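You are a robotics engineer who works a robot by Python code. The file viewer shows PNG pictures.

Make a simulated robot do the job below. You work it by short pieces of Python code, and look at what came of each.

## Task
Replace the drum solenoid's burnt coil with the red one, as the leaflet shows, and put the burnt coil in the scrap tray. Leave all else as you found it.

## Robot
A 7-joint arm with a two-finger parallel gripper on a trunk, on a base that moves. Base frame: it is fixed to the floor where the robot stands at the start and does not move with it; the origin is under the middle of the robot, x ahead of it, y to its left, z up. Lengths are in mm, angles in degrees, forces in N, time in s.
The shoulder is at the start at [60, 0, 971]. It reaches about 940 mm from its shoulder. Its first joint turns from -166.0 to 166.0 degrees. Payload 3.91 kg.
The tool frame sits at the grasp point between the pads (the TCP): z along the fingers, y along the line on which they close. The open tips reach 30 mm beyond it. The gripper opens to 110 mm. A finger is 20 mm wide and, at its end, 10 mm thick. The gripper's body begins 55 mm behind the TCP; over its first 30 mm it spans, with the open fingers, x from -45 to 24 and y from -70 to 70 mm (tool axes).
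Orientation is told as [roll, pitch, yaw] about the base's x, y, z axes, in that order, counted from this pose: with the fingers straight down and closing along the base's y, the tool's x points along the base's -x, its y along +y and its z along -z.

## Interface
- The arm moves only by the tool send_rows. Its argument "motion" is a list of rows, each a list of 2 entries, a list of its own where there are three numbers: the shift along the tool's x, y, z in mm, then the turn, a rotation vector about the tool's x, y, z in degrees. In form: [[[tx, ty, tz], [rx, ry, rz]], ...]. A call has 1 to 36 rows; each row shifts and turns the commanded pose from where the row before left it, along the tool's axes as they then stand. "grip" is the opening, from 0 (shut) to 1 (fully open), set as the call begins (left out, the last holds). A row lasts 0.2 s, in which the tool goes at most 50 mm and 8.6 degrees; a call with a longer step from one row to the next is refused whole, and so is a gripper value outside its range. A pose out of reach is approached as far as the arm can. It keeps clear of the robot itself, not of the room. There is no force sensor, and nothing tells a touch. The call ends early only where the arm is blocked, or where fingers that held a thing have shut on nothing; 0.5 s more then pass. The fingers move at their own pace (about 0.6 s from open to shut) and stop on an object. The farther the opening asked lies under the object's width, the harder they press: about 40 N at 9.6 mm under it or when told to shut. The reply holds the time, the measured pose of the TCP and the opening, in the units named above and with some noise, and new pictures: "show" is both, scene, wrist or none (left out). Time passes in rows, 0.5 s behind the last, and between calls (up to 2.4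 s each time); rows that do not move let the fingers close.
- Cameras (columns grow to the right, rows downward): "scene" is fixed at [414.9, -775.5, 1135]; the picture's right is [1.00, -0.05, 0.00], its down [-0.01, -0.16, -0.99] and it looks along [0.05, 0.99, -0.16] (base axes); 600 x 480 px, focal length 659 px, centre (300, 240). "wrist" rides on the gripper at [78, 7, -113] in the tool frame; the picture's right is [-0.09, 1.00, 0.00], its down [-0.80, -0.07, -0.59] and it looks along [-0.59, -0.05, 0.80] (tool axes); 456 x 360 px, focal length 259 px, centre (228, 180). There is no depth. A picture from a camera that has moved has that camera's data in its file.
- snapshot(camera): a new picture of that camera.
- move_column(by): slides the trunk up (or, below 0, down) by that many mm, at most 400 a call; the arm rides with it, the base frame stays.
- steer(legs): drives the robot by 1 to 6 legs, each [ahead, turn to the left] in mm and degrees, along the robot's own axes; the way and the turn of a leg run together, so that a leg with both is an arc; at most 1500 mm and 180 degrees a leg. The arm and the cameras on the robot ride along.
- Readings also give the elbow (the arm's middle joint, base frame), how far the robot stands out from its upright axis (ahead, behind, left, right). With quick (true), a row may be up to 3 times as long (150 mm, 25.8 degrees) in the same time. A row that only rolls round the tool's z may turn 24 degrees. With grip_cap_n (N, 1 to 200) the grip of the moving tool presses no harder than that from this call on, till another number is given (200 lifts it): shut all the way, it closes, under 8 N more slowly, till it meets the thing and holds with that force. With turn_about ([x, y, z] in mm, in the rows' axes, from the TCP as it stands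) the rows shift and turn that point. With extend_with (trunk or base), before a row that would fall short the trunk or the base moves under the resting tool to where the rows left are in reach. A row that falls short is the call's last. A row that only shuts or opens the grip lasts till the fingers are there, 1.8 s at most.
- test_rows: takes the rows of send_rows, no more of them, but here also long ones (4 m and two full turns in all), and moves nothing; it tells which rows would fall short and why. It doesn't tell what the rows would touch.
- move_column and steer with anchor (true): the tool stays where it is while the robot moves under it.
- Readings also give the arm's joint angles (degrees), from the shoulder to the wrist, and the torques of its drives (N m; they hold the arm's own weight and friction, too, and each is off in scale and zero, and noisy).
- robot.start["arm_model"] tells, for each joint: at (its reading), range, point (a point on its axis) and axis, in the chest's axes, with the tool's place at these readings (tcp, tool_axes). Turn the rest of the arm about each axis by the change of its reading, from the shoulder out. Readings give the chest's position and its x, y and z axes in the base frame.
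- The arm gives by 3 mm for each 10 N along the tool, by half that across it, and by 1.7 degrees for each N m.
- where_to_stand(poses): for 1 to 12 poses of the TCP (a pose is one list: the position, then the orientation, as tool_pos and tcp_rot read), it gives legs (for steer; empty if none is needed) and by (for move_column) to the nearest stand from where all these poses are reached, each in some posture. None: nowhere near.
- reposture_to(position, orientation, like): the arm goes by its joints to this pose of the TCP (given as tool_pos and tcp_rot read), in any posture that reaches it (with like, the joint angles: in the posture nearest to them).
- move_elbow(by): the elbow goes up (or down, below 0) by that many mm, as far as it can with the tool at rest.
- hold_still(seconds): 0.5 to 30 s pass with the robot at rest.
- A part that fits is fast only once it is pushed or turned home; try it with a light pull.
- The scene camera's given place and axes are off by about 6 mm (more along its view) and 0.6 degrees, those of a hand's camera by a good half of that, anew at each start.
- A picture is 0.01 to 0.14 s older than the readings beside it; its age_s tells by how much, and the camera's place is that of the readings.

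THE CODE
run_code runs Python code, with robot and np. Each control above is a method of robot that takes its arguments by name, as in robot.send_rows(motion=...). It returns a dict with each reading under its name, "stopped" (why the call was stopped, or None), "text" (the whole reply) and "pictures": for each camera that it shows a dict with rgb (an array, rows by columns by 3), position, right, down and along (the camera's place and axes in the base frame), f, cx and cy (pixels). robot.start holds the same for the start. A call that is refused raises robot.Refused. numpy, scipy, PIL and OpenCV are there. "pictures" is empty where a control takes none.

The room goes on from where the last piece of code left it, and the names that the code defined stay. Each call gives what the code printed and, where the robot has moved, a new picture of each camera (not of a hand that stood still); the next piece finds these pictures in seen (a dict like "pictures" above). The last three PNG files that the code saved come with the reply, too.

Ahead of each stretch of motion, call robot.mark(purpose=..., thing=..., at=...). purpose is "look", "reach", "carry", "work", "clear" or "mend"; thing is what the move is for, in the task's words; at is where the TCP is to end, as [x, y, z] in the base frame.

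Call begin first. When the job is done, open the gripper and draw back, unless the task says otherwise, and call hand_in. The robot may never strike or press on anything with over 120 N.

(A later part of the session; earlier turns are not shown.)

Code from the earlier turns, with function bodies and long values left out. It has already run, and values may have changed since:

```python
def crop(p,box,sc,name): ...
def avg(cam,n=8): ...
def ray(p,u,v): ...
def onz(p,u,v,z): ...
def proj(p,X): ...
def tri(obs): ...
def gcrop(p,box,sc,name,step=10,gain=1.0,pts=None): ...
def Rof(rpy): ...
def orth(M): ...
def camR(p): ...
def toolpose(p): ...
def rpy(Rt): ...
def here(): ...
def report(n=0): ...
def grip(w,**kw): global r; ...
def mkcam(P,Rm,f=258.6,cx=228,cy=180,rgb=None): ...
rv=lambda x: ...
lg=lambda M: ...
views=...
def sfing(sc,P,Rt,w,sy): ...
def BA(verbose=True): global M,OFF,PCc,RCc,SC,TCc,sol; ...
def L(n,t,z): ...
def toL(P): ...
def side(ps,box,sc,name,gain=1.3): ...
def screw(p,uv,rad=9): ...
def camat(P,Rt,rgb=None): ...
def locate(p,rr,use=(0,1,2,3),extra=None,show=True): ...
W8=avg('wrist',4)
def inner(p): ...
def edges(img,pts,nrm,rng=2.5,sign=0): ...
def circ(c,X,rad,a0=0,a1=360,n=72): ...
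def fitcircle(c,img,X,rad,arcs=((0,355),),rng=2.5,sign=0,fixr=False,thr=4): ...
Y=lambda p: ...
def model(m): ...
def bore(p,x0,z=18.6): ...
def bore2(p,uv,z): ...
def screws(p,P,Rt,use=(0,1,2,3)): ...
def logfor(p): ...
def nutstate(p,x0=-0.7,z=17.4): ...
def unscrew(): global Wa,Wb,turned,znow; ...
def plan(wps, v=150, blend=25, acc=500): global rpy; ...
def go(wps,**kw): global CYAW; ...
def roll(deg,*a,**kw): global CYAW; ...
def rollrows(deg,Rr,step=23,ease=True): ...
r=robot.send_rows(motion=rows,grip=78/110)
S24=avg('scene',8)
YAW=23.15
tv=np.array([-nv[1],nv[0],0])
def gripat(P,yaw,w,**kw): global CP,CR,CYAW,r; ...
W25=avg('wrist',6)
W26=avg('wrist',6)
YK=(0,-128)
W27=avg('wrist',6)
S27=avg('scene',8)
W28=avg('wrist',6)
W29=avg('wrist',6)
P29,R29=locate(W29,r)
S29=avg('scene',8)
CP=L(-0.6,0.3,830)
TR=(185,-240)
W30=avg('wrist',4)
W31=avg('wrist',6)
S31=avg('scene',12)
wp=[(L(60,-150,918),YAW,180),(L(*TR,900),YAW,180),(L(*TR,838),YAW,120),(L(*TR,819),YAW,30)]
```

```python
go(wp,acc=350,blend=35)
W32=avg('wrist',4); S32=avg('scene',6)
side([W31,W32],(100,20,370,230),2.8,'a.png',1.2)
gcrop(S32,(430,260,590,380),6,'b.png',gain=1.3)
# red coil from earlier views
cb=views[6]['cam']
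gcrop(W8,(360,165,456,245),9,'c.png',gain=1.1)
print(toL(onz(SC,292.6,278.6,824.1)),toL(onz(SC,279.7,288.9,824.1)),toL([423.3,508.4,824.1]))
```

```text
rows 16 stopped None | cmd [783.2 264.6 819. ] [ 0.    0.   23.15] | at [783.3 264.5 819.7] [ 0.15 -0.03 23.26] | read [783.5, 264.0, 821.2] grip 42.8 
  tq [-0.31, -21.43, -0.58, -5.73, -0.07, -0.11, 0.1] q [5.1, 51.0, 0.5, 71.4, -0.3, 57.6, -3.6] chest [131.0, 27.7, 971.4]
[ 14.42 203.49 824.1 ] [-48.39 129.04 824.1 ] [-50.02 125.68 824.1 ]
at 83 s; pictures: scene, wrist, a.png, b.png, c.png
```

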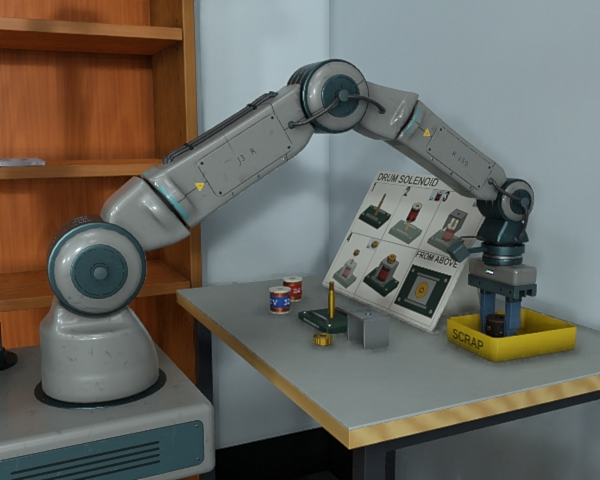

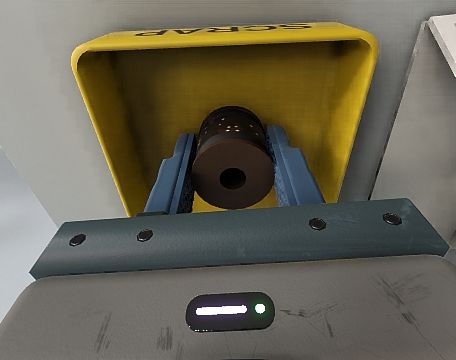

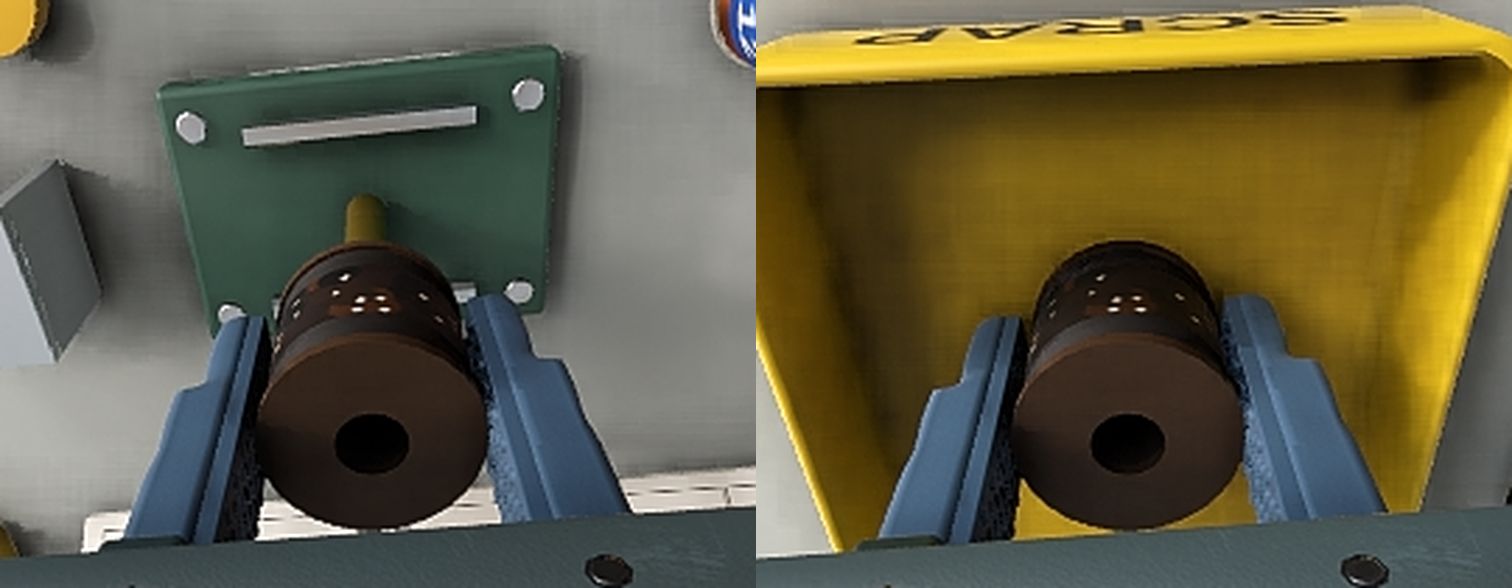

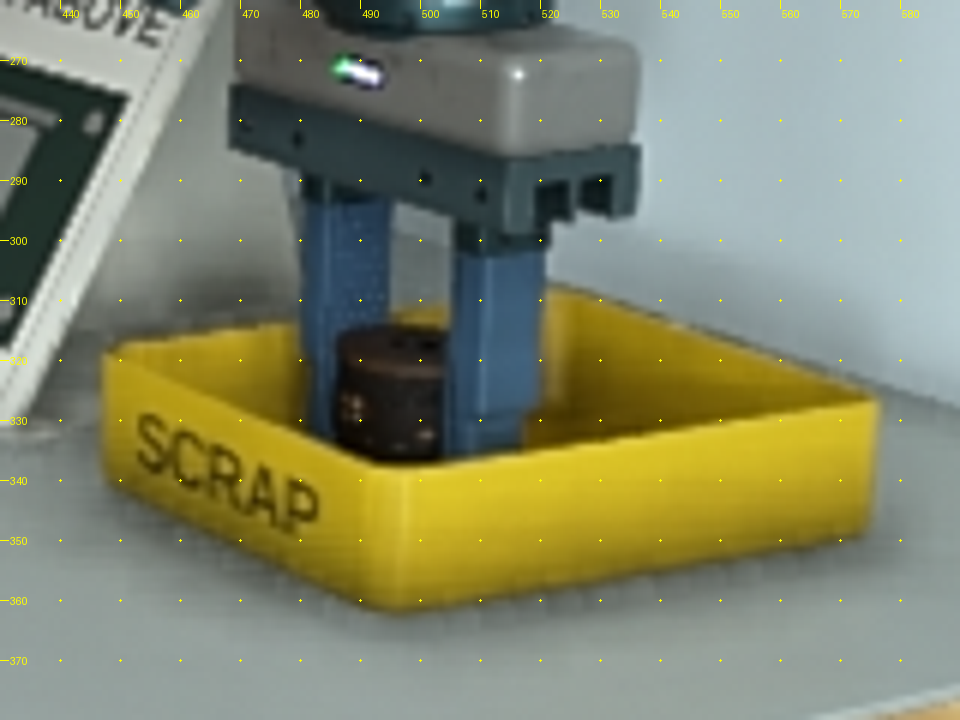

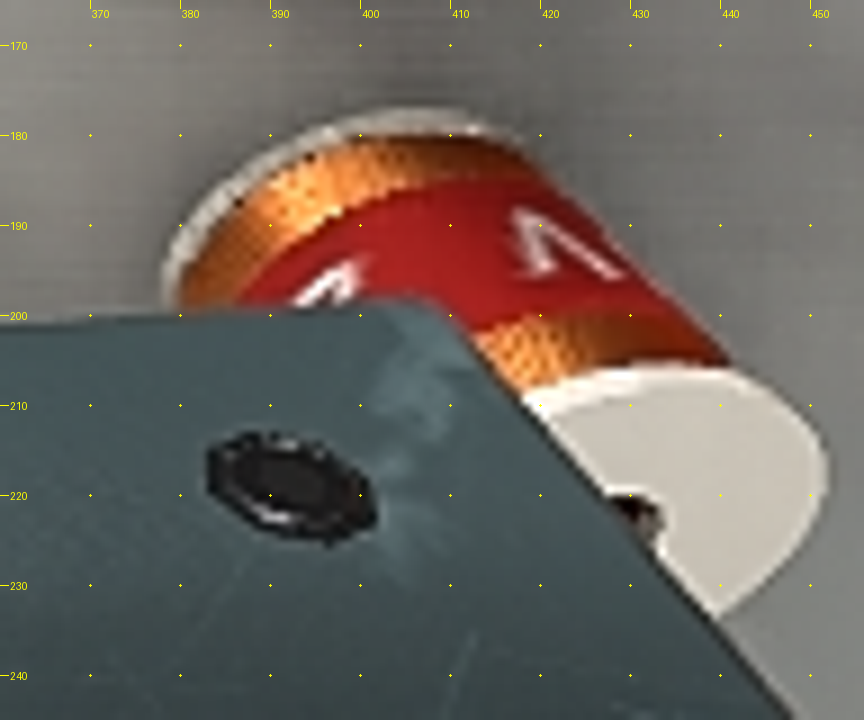

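```python
X,e=tri([(views[6]['cam'],426.5,225),(SC,292.6,278.6)]); print(toL(X),e,toL(onz(views[6]['cam'],426.5,225,824.1)))
RD=toL(onz(views[6]['cam'],426.5,225,824.1))[:2]
robot.mark(purpose='clear',thing="burnt coil in the scrap tray",at=L(*TR,819).tolist())
grip(64); W33=avg('wrist',3)
robot.mark(purpose='reach',thing="red coil",at=L(*RD,818).tolist())
go([(L(*TR,900),YAW,170),(L(30,-140,925),YAW,230),(L(15,60,925),YAW,230),(L(*RD,905),YAW,200),(L(*RD,868),YAW,100)],acc=400,blend=35)
W34=avg('wrist',6); P34,R34=locate(W34,r); S34=avg('scene',6); c34=camat(P34,R34)
a=fitcircle(c34,Y(W34),L(*RD,824.1),6.5,sign=1,rng=5); b=fitcircle(c34,Y(W34),a[0],21,arcs=((-50,100),),sign=-1,rng=3)
print(toL(a[0]),a[1:],toL(b[0]),b[1:])
gcrop(W34,(150,50,320,190),6,'a.png',gain=1.1,pts=[circ(c34,a[0],a[1]),circ(c34,b[0],b[1])])
side([W32,W33],(160,80,310,220),4,'b.png',1.3)
```

```text
[ 12.28 200.77 825.04] [array([-1.1,  0.2]), array([-0.4, -0.1])] [ 12.11 202.76 824.1 ]
rows 1 stopped None | cmd [783.2 264.6 819. ] [ 0.    0.   23.15] | at [784.5 263.9 817.3] [ 0.05 -0.03 23.28] | read [783.1, 263.6, 818.9] grip 63.6 
  tq [0.8, -23.2, 0.07, -5.96, 0.0, -0.08, -0.01] q [5.0, 51.2, 0.4, 71.4, -0.4, 57.5, -3.6] chest [130.9, 27.7, 971.3]
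rows 18 stopped None | cmd [450.1 603.7 868. ] [ 0.    0.   23.15] | at [450.4 602.6 868.4] [-0.06  0.05 23.2 ] | read [449.9, 603.5, 868.5] grip 63.6 
  tq [0.84, -22.02, 0.38, -6.35, -0.03, -0.05, 0.02] q [-36.6, 44.0, 5.7, 76.5, -4.6, 59.7, 44.0] chest [130.9, 28.0, 971.3]
located [ 11.54 201.61 868.93] [-0.06  0.02 23.18] cmd [ 12.11 202.76 868.  ] n ['s3'] cost 2.6
[ 13.57 202.28 824.1 ] (np.float64(6.76), 71, 0.08) [ 13.44 202.31 824.1 ] (np.float64(21.44), 30, 0.1)
at 87 s; pictures: scene, wrist, a.png, b.png
```

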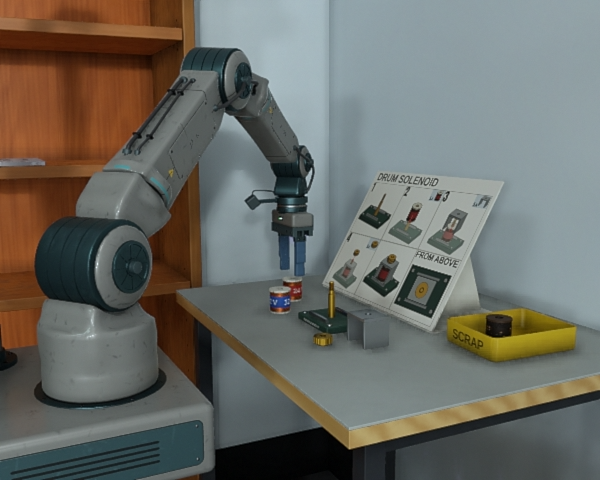

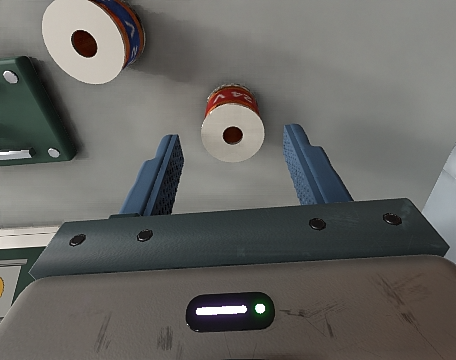

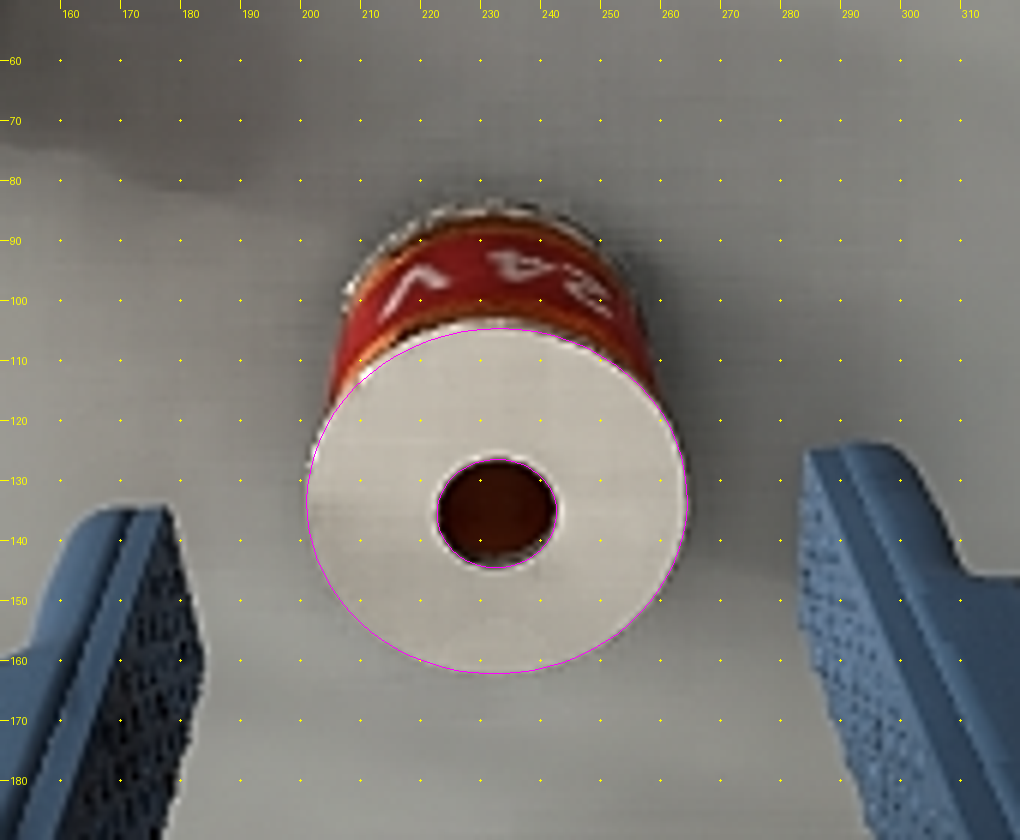

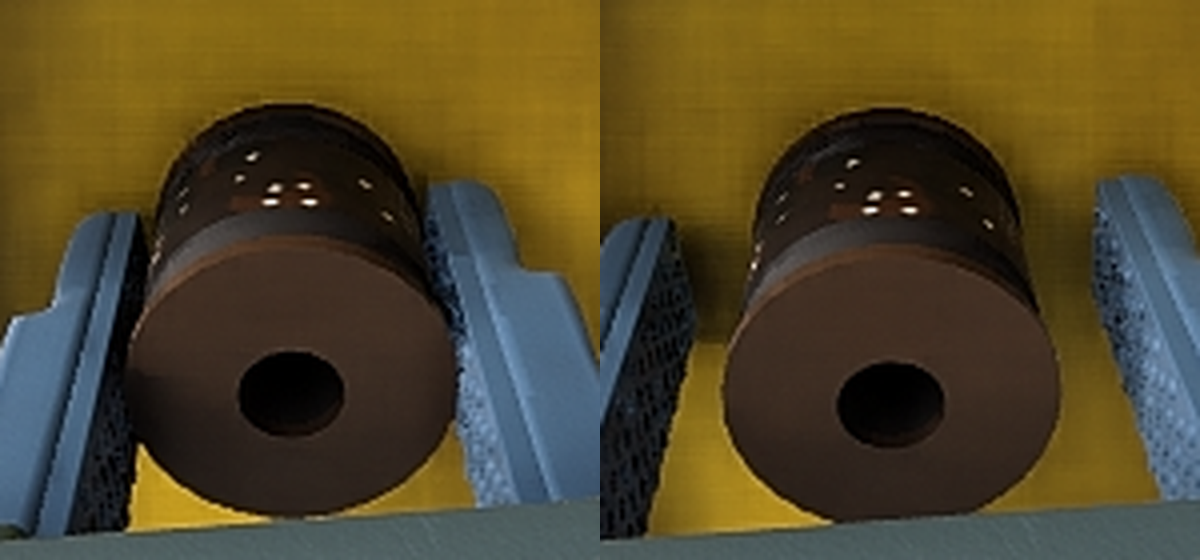

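```python
RD=(13.8,203.0)
go([(L(*RD,848),YAW,80),(L(*RD,817.8),YAW,60)],acc=250,blend=8)
W35=avg('wrist',6); P35,R35=locate(W35,r)
def coilstate(p,z=-6):
    a=fitcircle(TCc,Y(p),[0,0,z],6.76,sign=1,rng=4,thr=2); b=fitcircle(TCc,p['rgb'],a[0],21.4,arcs=((115,245),),rng=2,thr=3)
    c=fitcircle(TCc,p['rgb'],[a[0][0],a[0][1],z+44],21.4,arcs=((-55,55),),rng=2,fixr=True,thr=2)
    print('coil in hand',a,b,c); return a,b,c
coilstate(W31); a,b,c=coilstate(W35)
gcrop(W35,(160,90,310,220),6,'a.png',gain=1.1,pts=[circ(TCc,a[0],a[1]),circ(TCc,b[0],b[1]),circ(TCc,c[0],c[1],-70,70)])
```

```text
rows 6 stopped None | cmd [451.6 604.6 817.8] [ 0.    0.   23.15] | at [452.7 604.4 818.6] [ 0.   -0.   23.18] | read [452.7, 605.2, 817.7] grip 63.6 
  tq [0.76, -22.76, 0.23, -5.55, -0.03, -0.06, 0.01] q [-36.6, 48.1, 5.3, 77.8, -4.8, 54.3, 44.0] chest [130.9, 28.0, 971.3]
located [ 14.98 202.9  817.98] [ 0.   -0.   23.31] cmd [ 13.8 203.  817.8] n [] cost 2.1
coil in hand (array([-0.9,  0. , -6. ]), np.float64(6.92), 71, 0.06) (array([-0.57,  0.02, -6.  ]), np.float64(21.75), 26, 0.11) (array([-0.79,  0.61, 38.  ]), 21.4, 22, 0.37)
coil in hand (array([ 1.01,  0.76, -6.  ]), np.float64(6.75), 71, 0.06) (array([ 0.97,  0.72, -6.  ]), np.float64(21.13), 25, 0.15) (array([ 0.46,  0.28, 38.  ]), 21.4, 16, 0.5)
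at 89 s; pictures: scene, wrist, a.png
```

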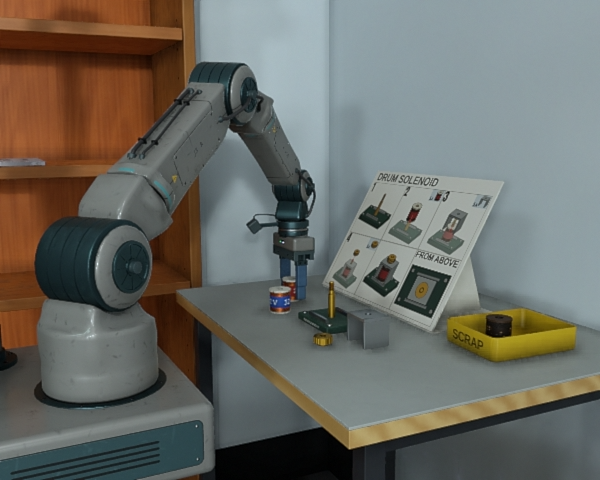

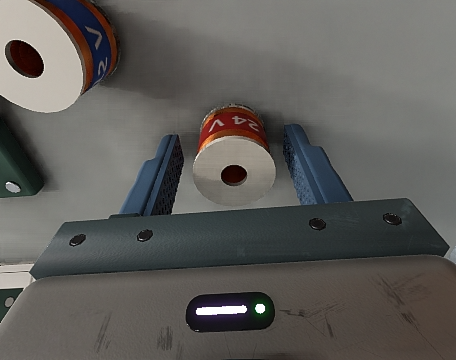

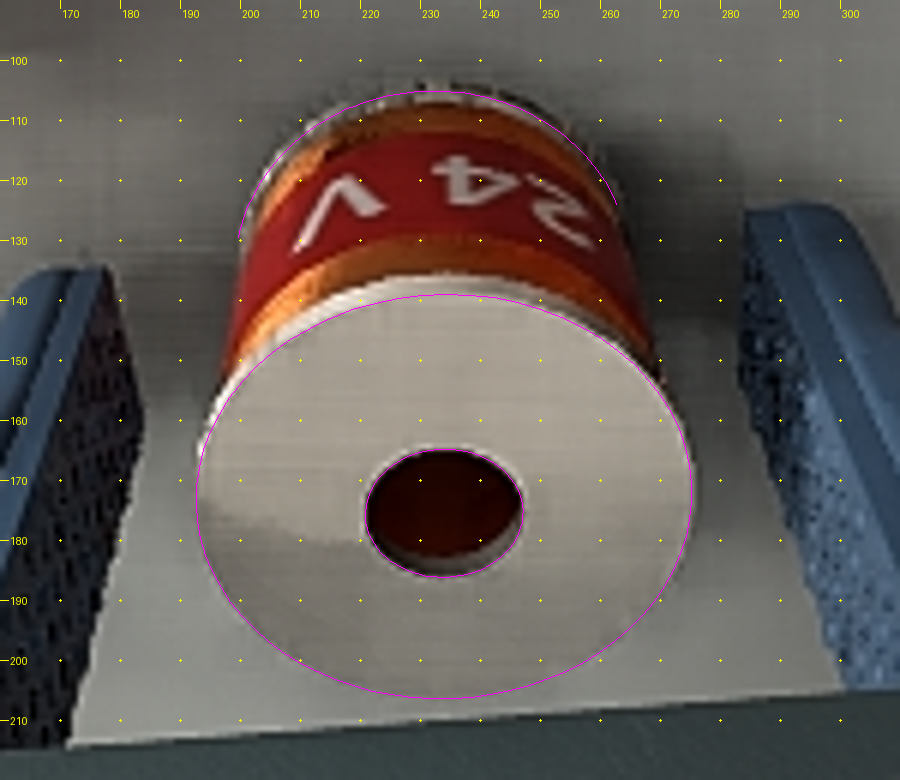

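```python
robot.mark(purpose='carry',thing="red coil onto the drum solenoid's post",at=L(0,0,832).tolist())
RD=(13.0,203.5)
gripat(L(*RD,817.8),YAW,0)
W36=avg('wrist',4); coilstate(W36)
go([(L(*RD,915),YAW,150),(L(0,40,925),YAW,170),(L(0,0,922),YAW,80),(L(0,0,905),YAW,40)],acc=300,blend=30)
W37=avg('wrist',6); P37,R37=locate(W37,r); S37=avg('scene',12); a,b,c=coilstate(W37)
side([W31,W37],(130,40,340,220),3.5,'a.png',1.2)
side([S31,S37],(305,240,360,325),10,'b.png')
```

```text
rows 2 stopped None | cmd [450.6 604.7 817.8] [ 0.    0.   23.15] | at [452.8 604.9 818.6] [ 0.    0.02 23.27] | read [451.9, 605.0, 818.2] grip 42.5 
  tq [0.86, -21.64, 1.22, -5.97, 0.14, -0.16, -0.02] q [-36.7, 48.0, 5.3, 77.9, -4.8, 54.3, 44.1] chest [130.9, 27.8, 971.3]
coil in hand (array([ 1.12,  0.11, -6.  ]), np.float64(6.74), 71, 0.06) (array([ 1.24,  0.12, -6.  ]), np.float64(21.24), 26, 0.09) (array([ 0.45, -1.14, 38.  ]), 21.4, 18, 0.41)
rows 14 stopped None | cmd [518.7 412.5 905. ] [ 0.    0.   23.15] | at [520.2 409.5 904.9] [-0.13  0.14 23.18] | read [520.2, 411.4, 904.5] grip 42.6 
  tq [-0.03, -17.15, 0.01, -6.47, -0.03, -0.04, 0.07] q [-19.7, 25.0, 3.9, 103.9, -2.1, 51.2, 25.6] chest [131.1, 27.9, 971.3]
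located [  0.21  -1.64 904.91] [-0.03  0.07 23.26] cmd [  0.   0. 905.] n ['s0', 's1', 's3'] cost 4.6
coil in hand (array([ 1.13,  0.1 , -6.  ]), np.float64(6.74), 71, 0.06) (array([ 1.04,  0.09, -6.  ]), np.float64(21.1), 25, 0.3) (array([ 1.68,  0.07, 38.  ]), 21.4, 22, 0.08)
at 93 s; pictures: scene, wrist, a.png, b.png
```

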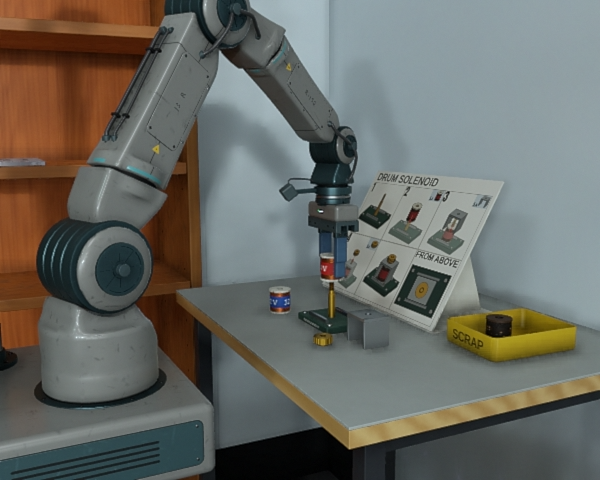

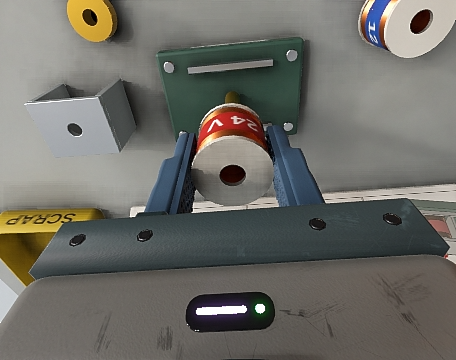

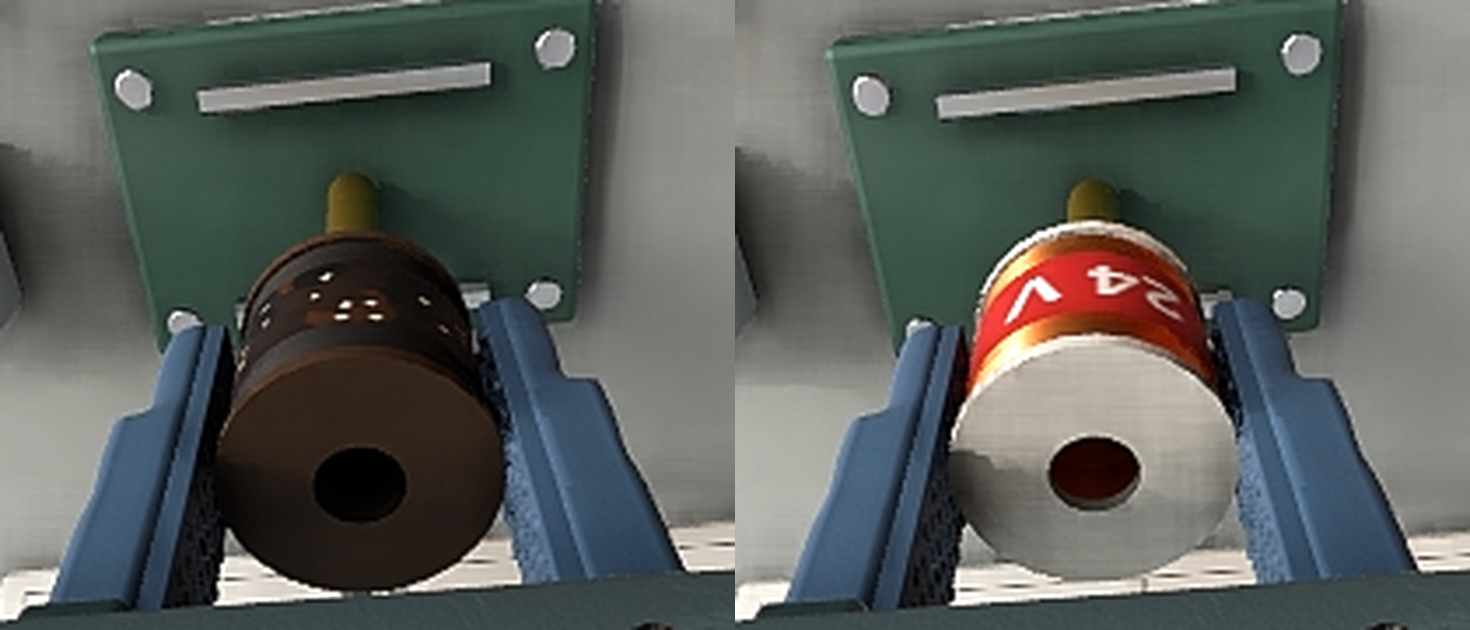

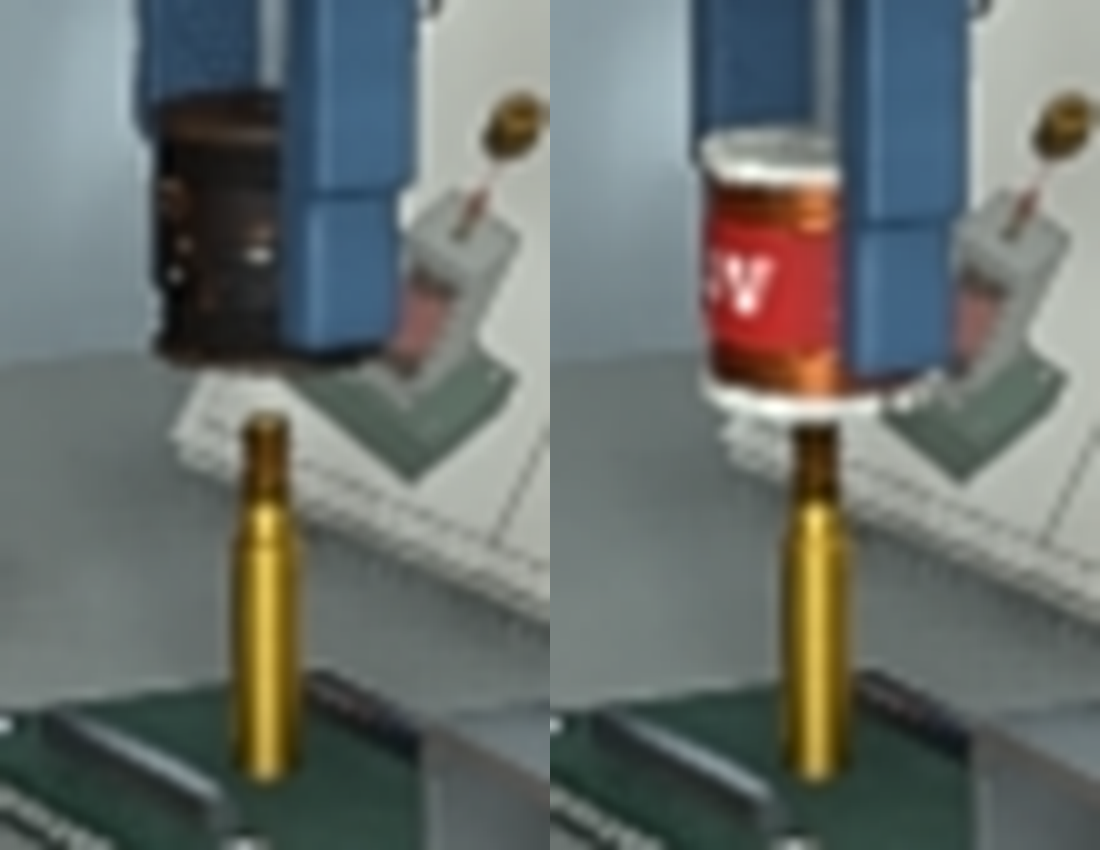

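```python
CP=L(0.15,-1.4,905)
go([(L(0.6,0,902.5),YAW,10),(L(0.6,0,876),YAW,30)],acc=150,blend=2)
W38=avg('wrist',4); P38,R38=locate(W38,r); a2,b2,c2=coilstate(W38); l=toL(P38)
ok=abs(l[2]-876)<1.5 and abs(a2[0][0]-a[0][0])<0.5 and abs(l[1])<0.9 and abs(l[0]-0.6)<1
print('ok',ok)
if ok:
    go([(L(0.6,0,842),YAW,40),(L(0.6,0,832.3),YAW,15)],acc=150,blend=2)
W39=avg('wrist',4); P39,R39=locate(W39,r); S39=avg('scene',8)
side([W38,W39],(130,40,340,220),3.5,'a.png',1.2)
side([S29,S39],(295,260,365,335),9,'b.png')
```

```text
rows 7 stopped None | cmd [519.3 412.7 876. ] [ 0.    0.   23.15] | at [520.  413.3 875.2] [-0.06  0.04 23.25] | read [519.2, 413.2, 876.7] grip 42.6 
  tq [0.85, -17.17, -0.16, -6.17, -0.02, -0.06, -0.03] q [-20.0, 27.6, 3.8, 105.2, -2.4, 47.3, 26.0] chest [131.0, 27.9, 971.3]
located [  0.36   0.42 876.1 ] [-0.02 -0.03 23.26] cmd [  0.6   0.  876. ] n ['s0', 's1', 's3'] cost 6.7
coil in hand (array([ 1.13,  0.1 , -6.  ]), np.float64(6.74), 71, 0.06) (array([ 1.08,  0.13, -6.  ]), np.float64(21.15), 26, 0.18) (array([ 1.65,  0.06, 38.  ]), 21.4, 22, 0.07)
ok True
rows 9 stopped None | cmd [519.3 412.7 832.3] [ 0.    0.   23.15] | at [518.2 413.4 832.1] [ 0.03  0.03 23.18] | read [519.7, 415.0, 833.3] grip 42.6 
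  tq [-0.07, -17.18, -0.23, -5.46, -0.12, -0.14, 0.09] q [-20.2, 31.7, 3.5, 106.8, -2.7, 41.5, 26.2] chest [131.0, 27.9, 971.3]
located [  0.42   0.35 833.19] [-0.02  0.02 23.29] cmd [  0.6   0.  832.3] n ['s0', 's1'] cost 9.2
at 97 s; pictures: scene, wrist, a.png, b.png
```

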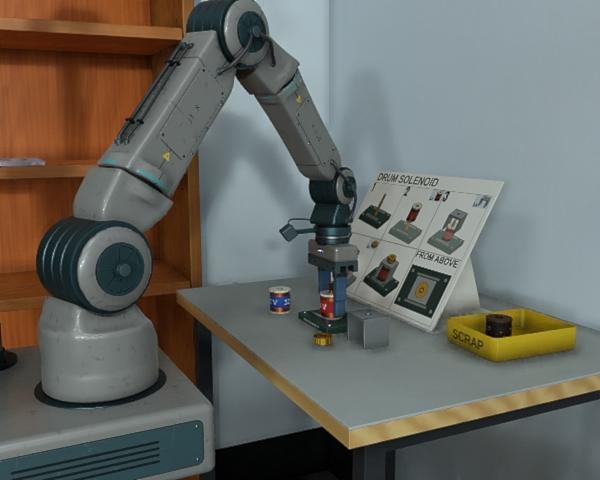

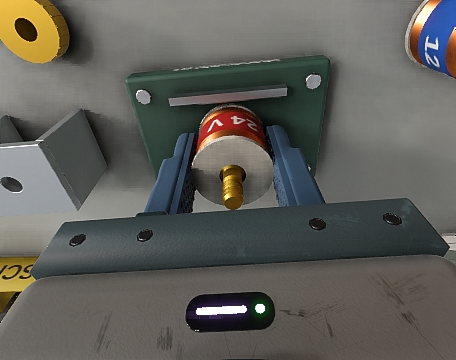

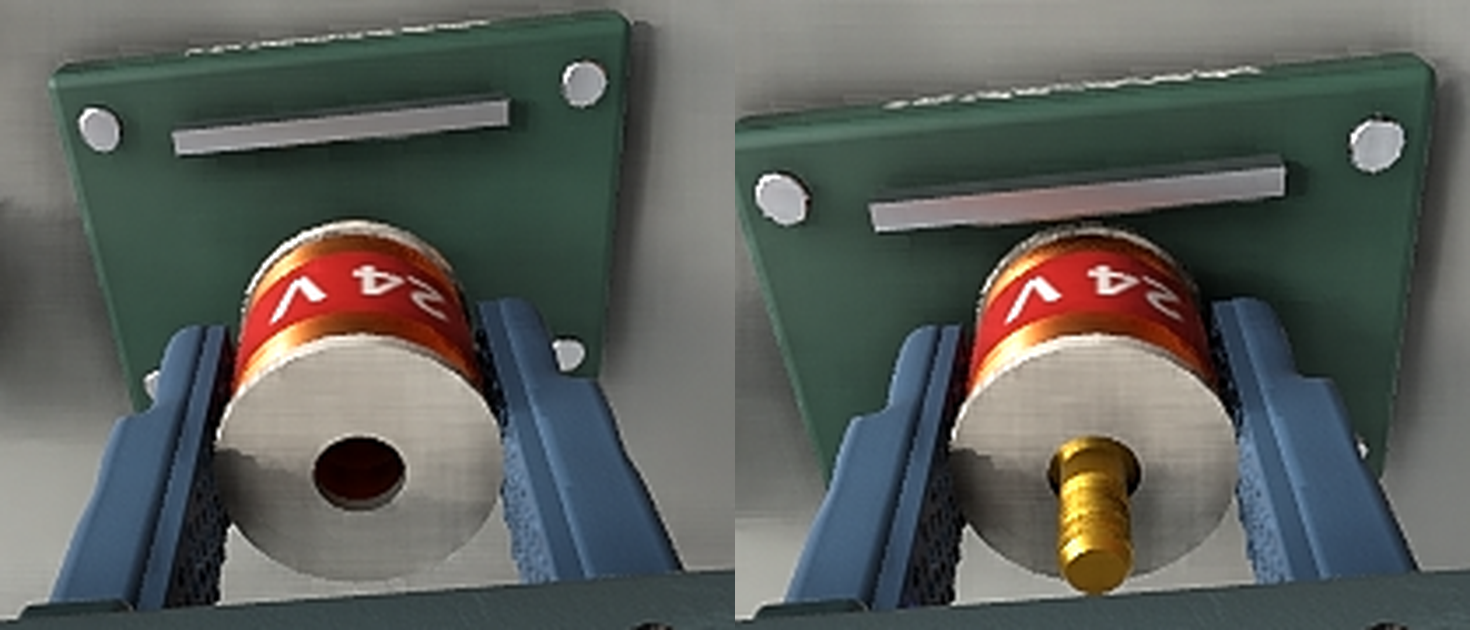

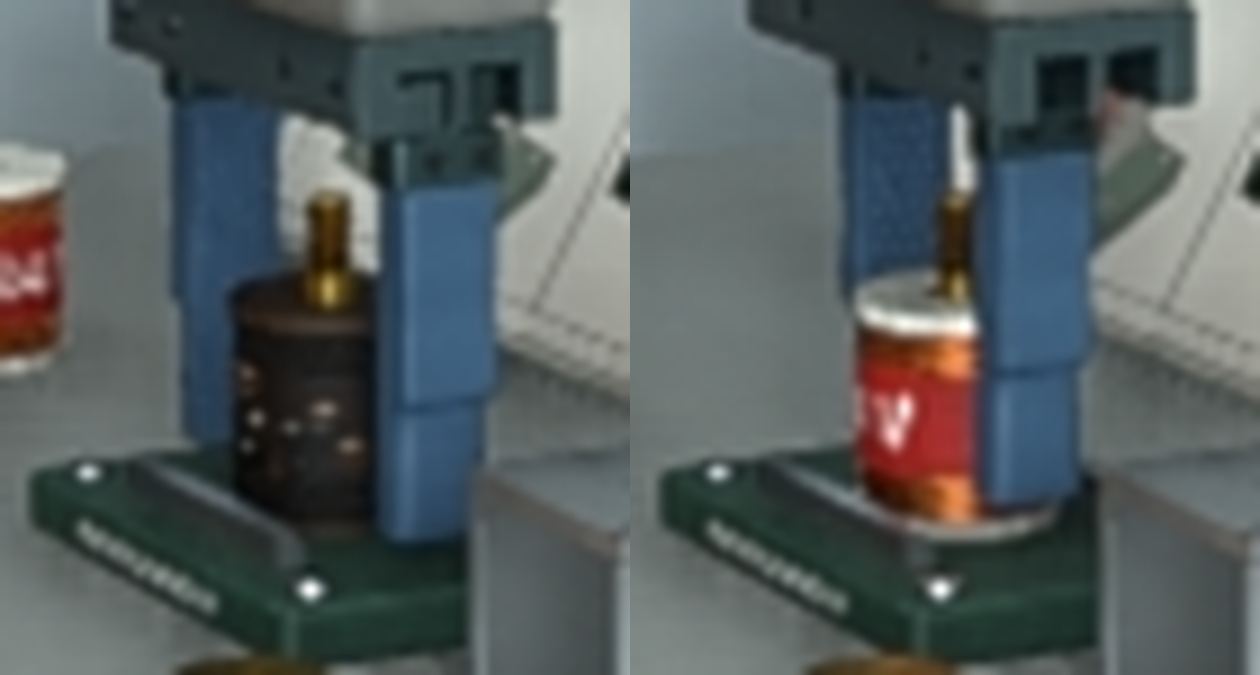

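```python
robot.mark(purpose='work',thing="press the red coil home",at=L(0.5,0,830).tolist())
go([(L(0.6,0,830),YAW)],v=15); locate(avg('wrist',3),r)
robot.mark(purpose='clear',thing="red coil",at=L(0.5,0,833).tolist())
gripat(L(0.6,0,833),YAW,76)
W40=avg('wrist',4); locate(W40,r)
CP=CP+0.3*tv
YK=(0.5,-127.2)
robot.mark(purpose='reach',thing="drum solenoid's yoke",at=L(*YK,833.3).tolist())
go([(L(0.6,0,915),YAW,170),(L(*YK,905),YAW,170),(L(*YK,860),YAW,110),(L(*YK,833.3),YAW,60)],acc=350,blend=22)
W41=avg('wrist',6); P41,R41=locate(W41,r); S41=avg('scene',8)
def hole(p,z=3.9):
    h=fitcircle(TCc,p['rgb'],[0,0,z],5.6,rng=3,thr=3); print('hole',h); return h
for p in (W26,W28,W41): hole(p)
side([W26,W41],(130,40,340,220),3.5,'a.png',1.2)
side([S27,S41],(295,270,365,335),9,'b.png')
```

```text
rows 1 stopped None | cmd [519.3 412.7 830. ] [ 0.    0.   23.15] | at [518.2 413.5 832.1] [ 0.03  0.03 23.17] | read [519.7, 415.0, 833.3] grip 42.6 
  tq [0.43, -14.58, 0.44, -4.29, 0.11, -0.39, -0.04] q [-20.2, 31.8, 3.5, 106.8, -2.7, 41.5, 26.2] chest [130.5, 27.0, 972.0]
located [  0.48   0.38 833.07] [-0.01  0.02 23.28] cmd [  0.6   0.  830. ] n ['s0', 's1'] cost 8.5
rows 2 stopped None | cmd [519.3 412.7 833. ] [ 0.    0.   23.15] | at [518.1 413.7 832. ] [ 0.03  0.03 23.18] | read [519.7, 415.3, 833.2] grip 76.5 
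  tq [0.4, -17.07, -0.04, -4.99, -0.05, 0.0, 0.09] q [-20.2, 31.7, 3.5, 106.8, -2.7, 41.5, 26.2] chest [130.7, 27.2, 971.9]
located [  0.53   0.61 833.05] [-0.01  0.02 23.27] cmd [  0.6   0.  833. ] n ['s0', 's1'] cost 8.8
rows 12 stopped None | cmd [569.2 295.7 833.3] [ 0.    0.   23.15] | at [569.1 296.4 832.8] [-0.04  0.08 23.23] | read [569.0, 296.7, 833.3] grip 76.5 
  tq [0.5, -15.43, 0.02, -4.4, 0.01, -0.07, 0.06] q [-7.3, 27.5, 1.2, 114.4, -0.8, 38.1, 9.9] chest [130.6, 27.2, 971.9]
located [   0.72 -126.34  833.15] [-0.02  0.03 23.27] cmd [   0.5 -127.2  833.3] n [] cost 0.5
hole (array([-0.29,  0.03,  3.9 ]), np.float64(5.51), 67, 0.19)
hole (array([ 0.51, -0.07,  3.9 ]), np.float64(5.46), 71, 0.13)
hole (array([-0.39, -0.98,  3.9 ]), np.float64(5.55), 71, 0.16)
at 101 s; pictures: scene, wrist, a.png, b.png
```

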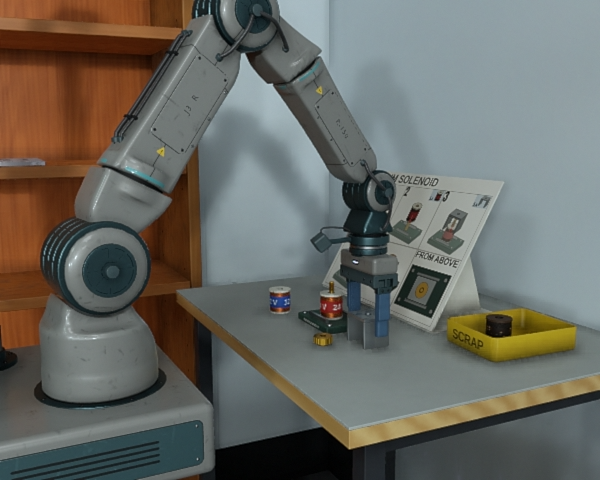

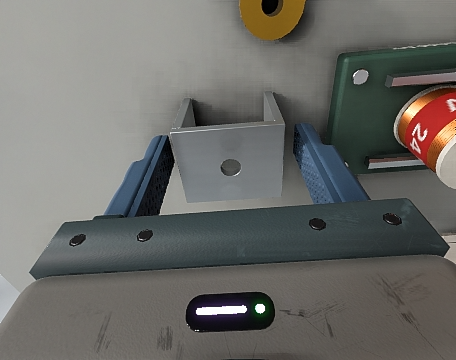

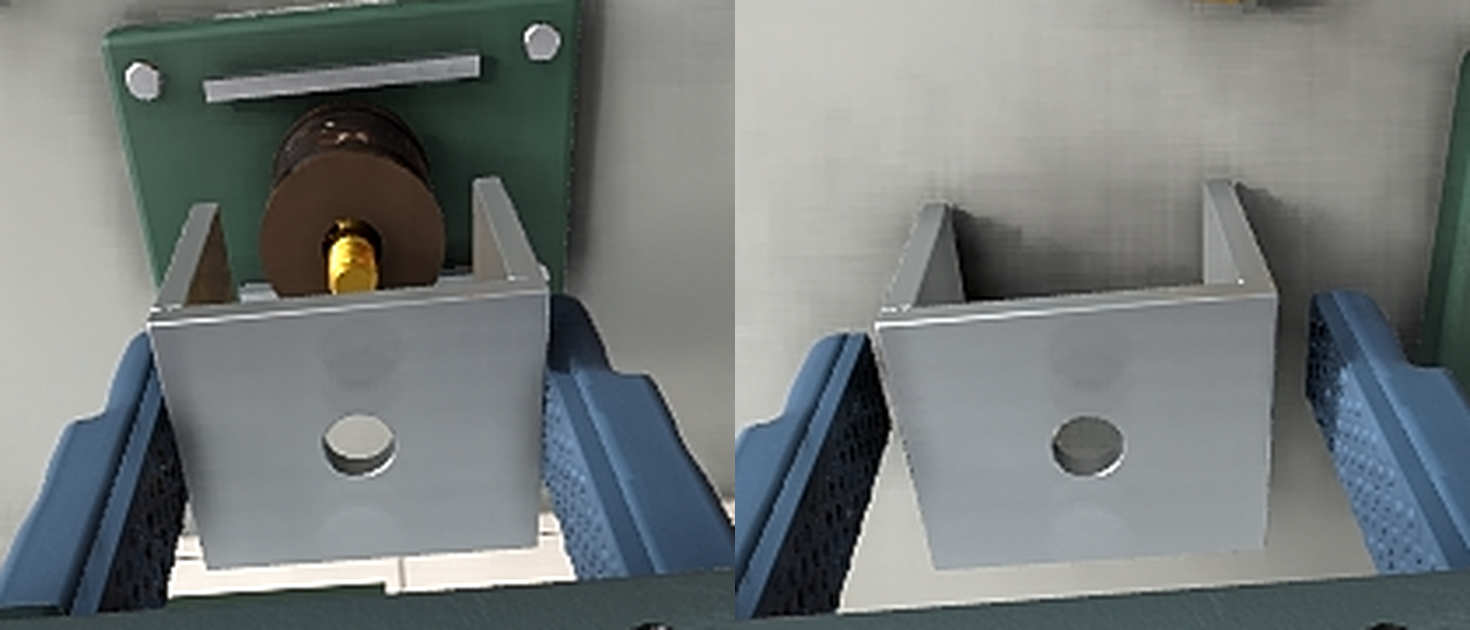

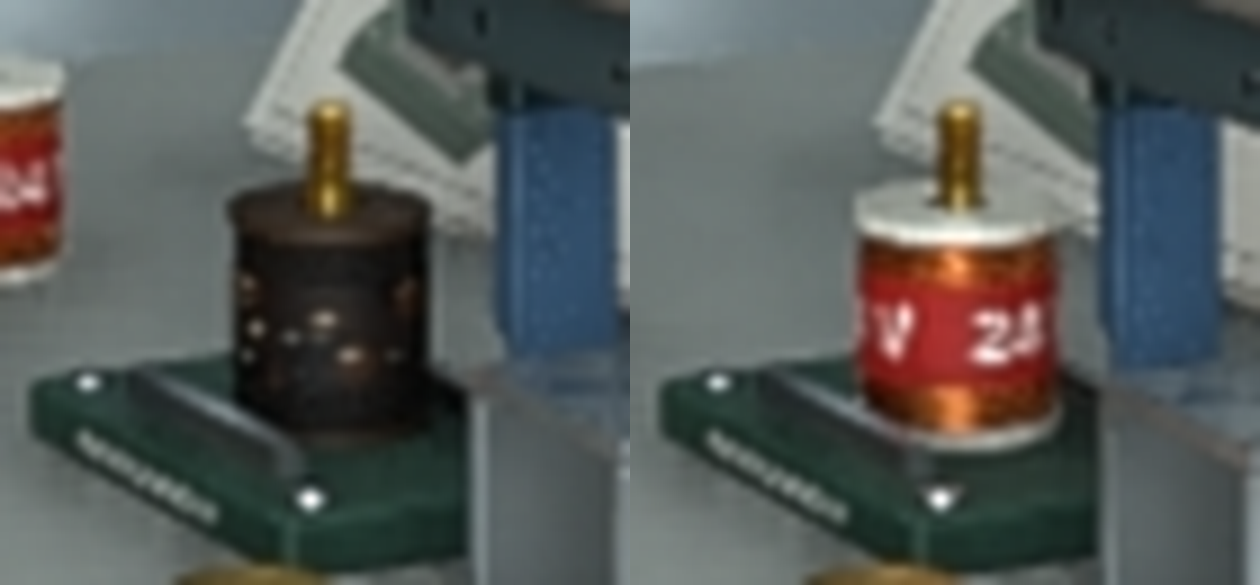

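```python
CP=CP+0.6*tv
robot.mark(purpose='carry',thing="yoke back over the red coil",at=L(0,0,847).tolist())
gripat(L(0.5,-127.5,833.3),YAW,0)
go([(L(0.5,-127.5,932),YAW,150),(L(0,0,938),YAW,150),(L(0,0,900),YAW,80),(L(0,0,872),YAW,40)],acc=300,blend=22)
W42=avg('wrist',6); P42,R42=locate(W42,r); S42=avg('scene',8); hole(W42)
side([W25,W42],(130,40,340,220),3.5,'a.png',1.2)
side([S24,S42],(295,260,365,335),9,'b.png')
```

```text
rows 2 stopped None | cmd [569.3 295.5 833.3] [ 0.    0.   23.15] | at [569.4 295.8 833.8] [ 0.02  0.   23.17] | read [569.0, 296.1, 833.4] grip 57.8 
  tq [0.74, -15.31, 0.4, -5.12, 0.1, 0.0, 0.06] q [-7.1, 27.6, 1.2, 114.4, -0.8, 38.0, 9.7] chest [130.7, 27.2, 971.9]
rows 15 stopped None | cmd [518.7 412.5 872. ] [ 0.    0.   23.15] | at [519.9 412.5 871.7] [ 0.02 -0.04 23.2 ] | read [518.9, 411.5, 871.8] grip 57.9 
  tq [0.27, -18.01, -0.04, -5.87, -0.03, 0.06, 0.06] q [-19.5, 27.9, 4.3, 105.6, -2.6, 46.6, 26.1] chest [130.8, 27.4, 971.9]
located [  0.04  -0.36 871.89] [ 0.07 -0.01 23.22] cmd [  0.   0. 872.] n ['s0', 's1'] cost 1.9
hole (array([-0.5 , -0.06,  3.9 ]), np.float64(5.54), 71, 0.13)
at 105 s; pictures: scene, wrist, a.png, b.png
```

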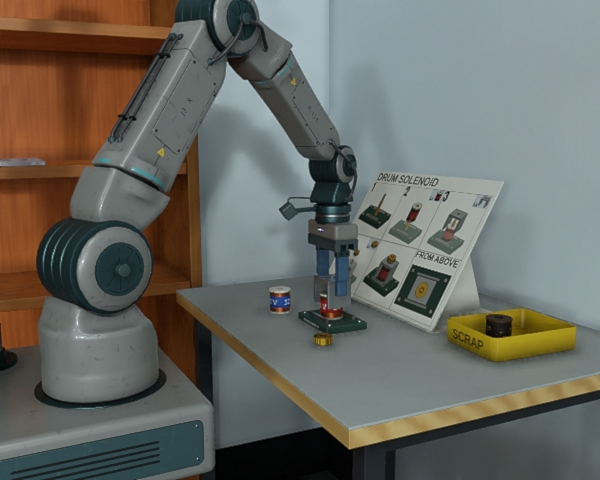

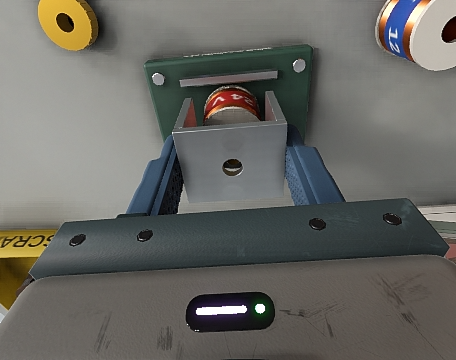

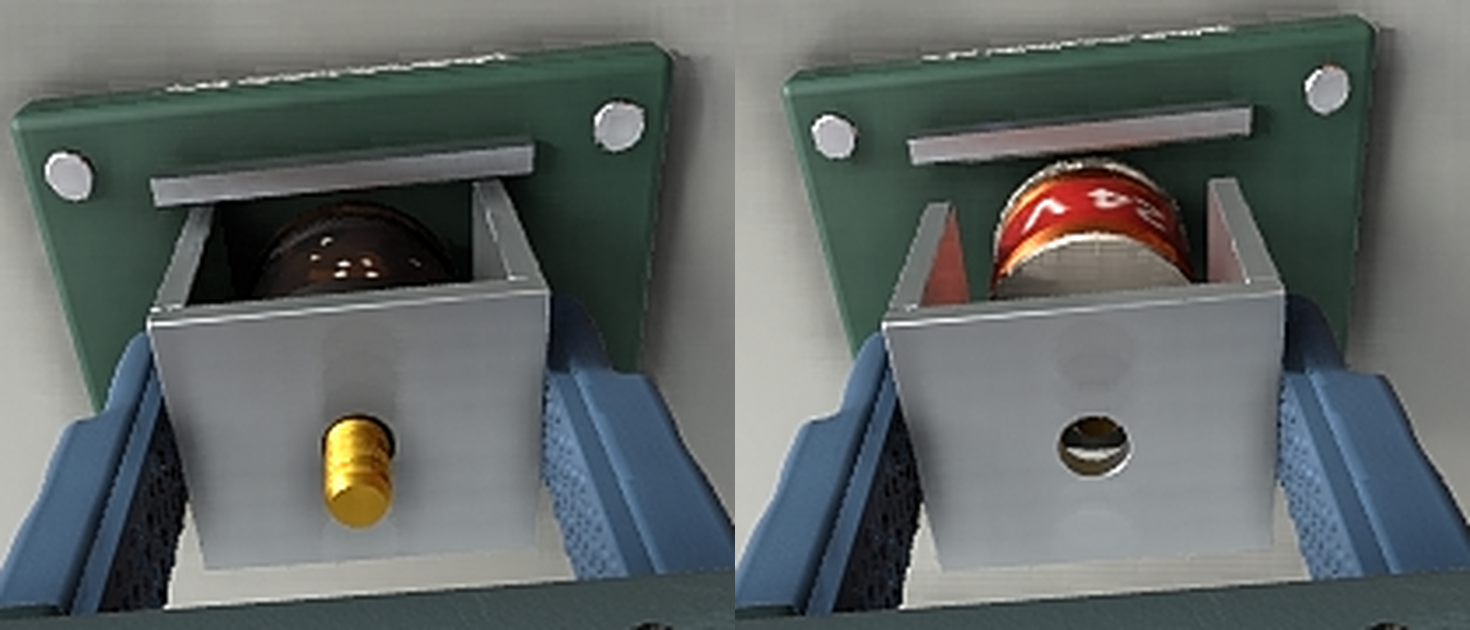

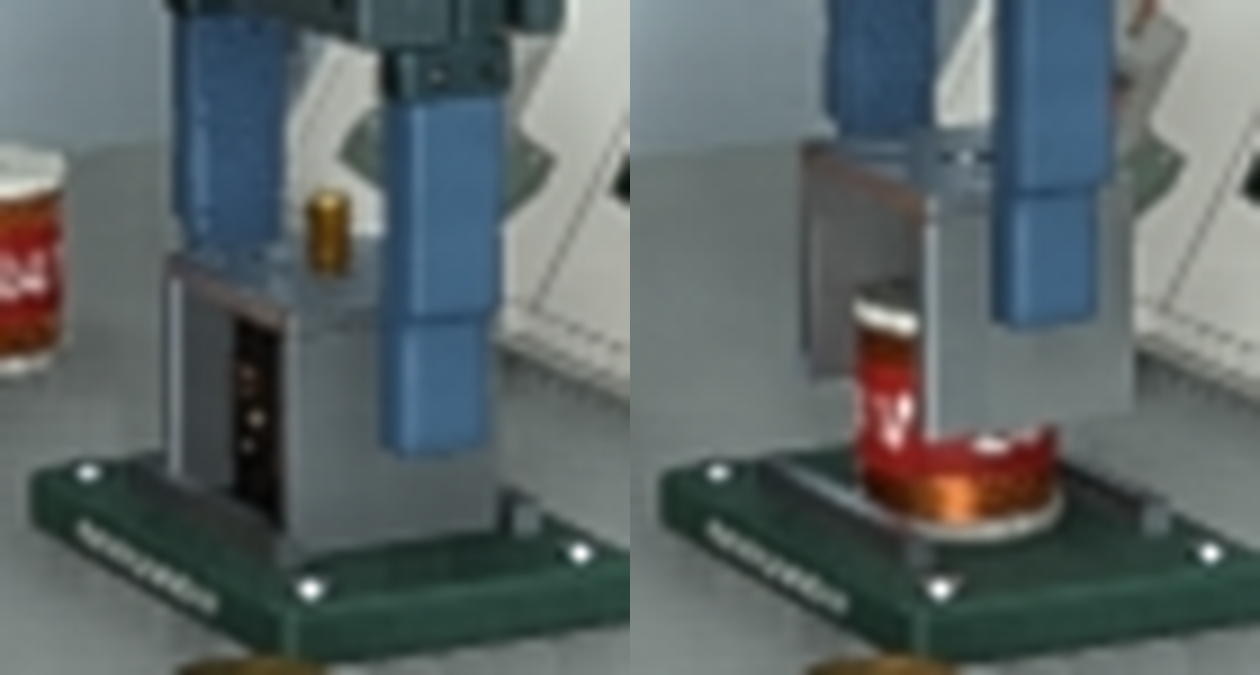

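```python
CP=L(0.04,-0.3,872)
go([(L(-0.45,0,870),YAW,12),(L(-0.45,0,860),YAW,20)],acc=150,blend=1)
W43=avg('wrist',4); P43,R43=locate(W43,r)
if abs(P43[2]-860)<1.5:
    go([(L(-0.45,0,845),YAW,20)],acc=100)
W44=avg('wrist',6); P44,R44=locate(W44,r); S44=avg('scene',8)
side([W25,W44],(130,40,340,220),3.5,'a.png',1.2)
side([S24,S44],(295,260,365,335),9,'b.png')
side([W43],(130,40,340,220),3.5,'c.png',1.2)
```

```text
rows 4 stopped None | cmd [518.3 412.3 860. ] [ 0.    0.   23.15] | at [519.2 410.8 859.1] [ 0.06  0.05 23.22] | read [519.4, 411.9, 859.8] grip 57.9 
  tq [0.67, -17.71, -0.02, -5.86, -0.02, -0.01, -0.04] q [-19.6, 29.0, 4.2, 106.1, -2.8, 44.9, 26.2] chest [130.8, 27.3, 971.9]
located [  0.06  -0.47 859.64] [ 0.1   0.02 23.27] cmd [ -0.45  -0.   860.  ] n ['s0', 's1'] cost 2.0
rows 5 stopped None | cmd [518.3 412.3 845. ] [ 0.    0.   23.15] | at [518.1 412.8 847.9] [ 0.09  0.08 23.17] | read [518.7, 412.5, 847.9] grip 57.9 
  tq [0.36, -14.03, -0.22, -4.38, -0.09, 0.13, 0.05] q [-18.5, 30.3, 5.7, 106.6, -4.0, 43.3, 27.4] chest [130.5, 27.1, 972.5]
located [ -0.35   0.19 847.7 ] [ 0.08  0.09 23.18] cmd [ -0.45  -0.   845.  ] n ['s0', 's1'] cost 1.7
at 108 s; pictures: scene, wrist, a.png, b.png, c.png
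```

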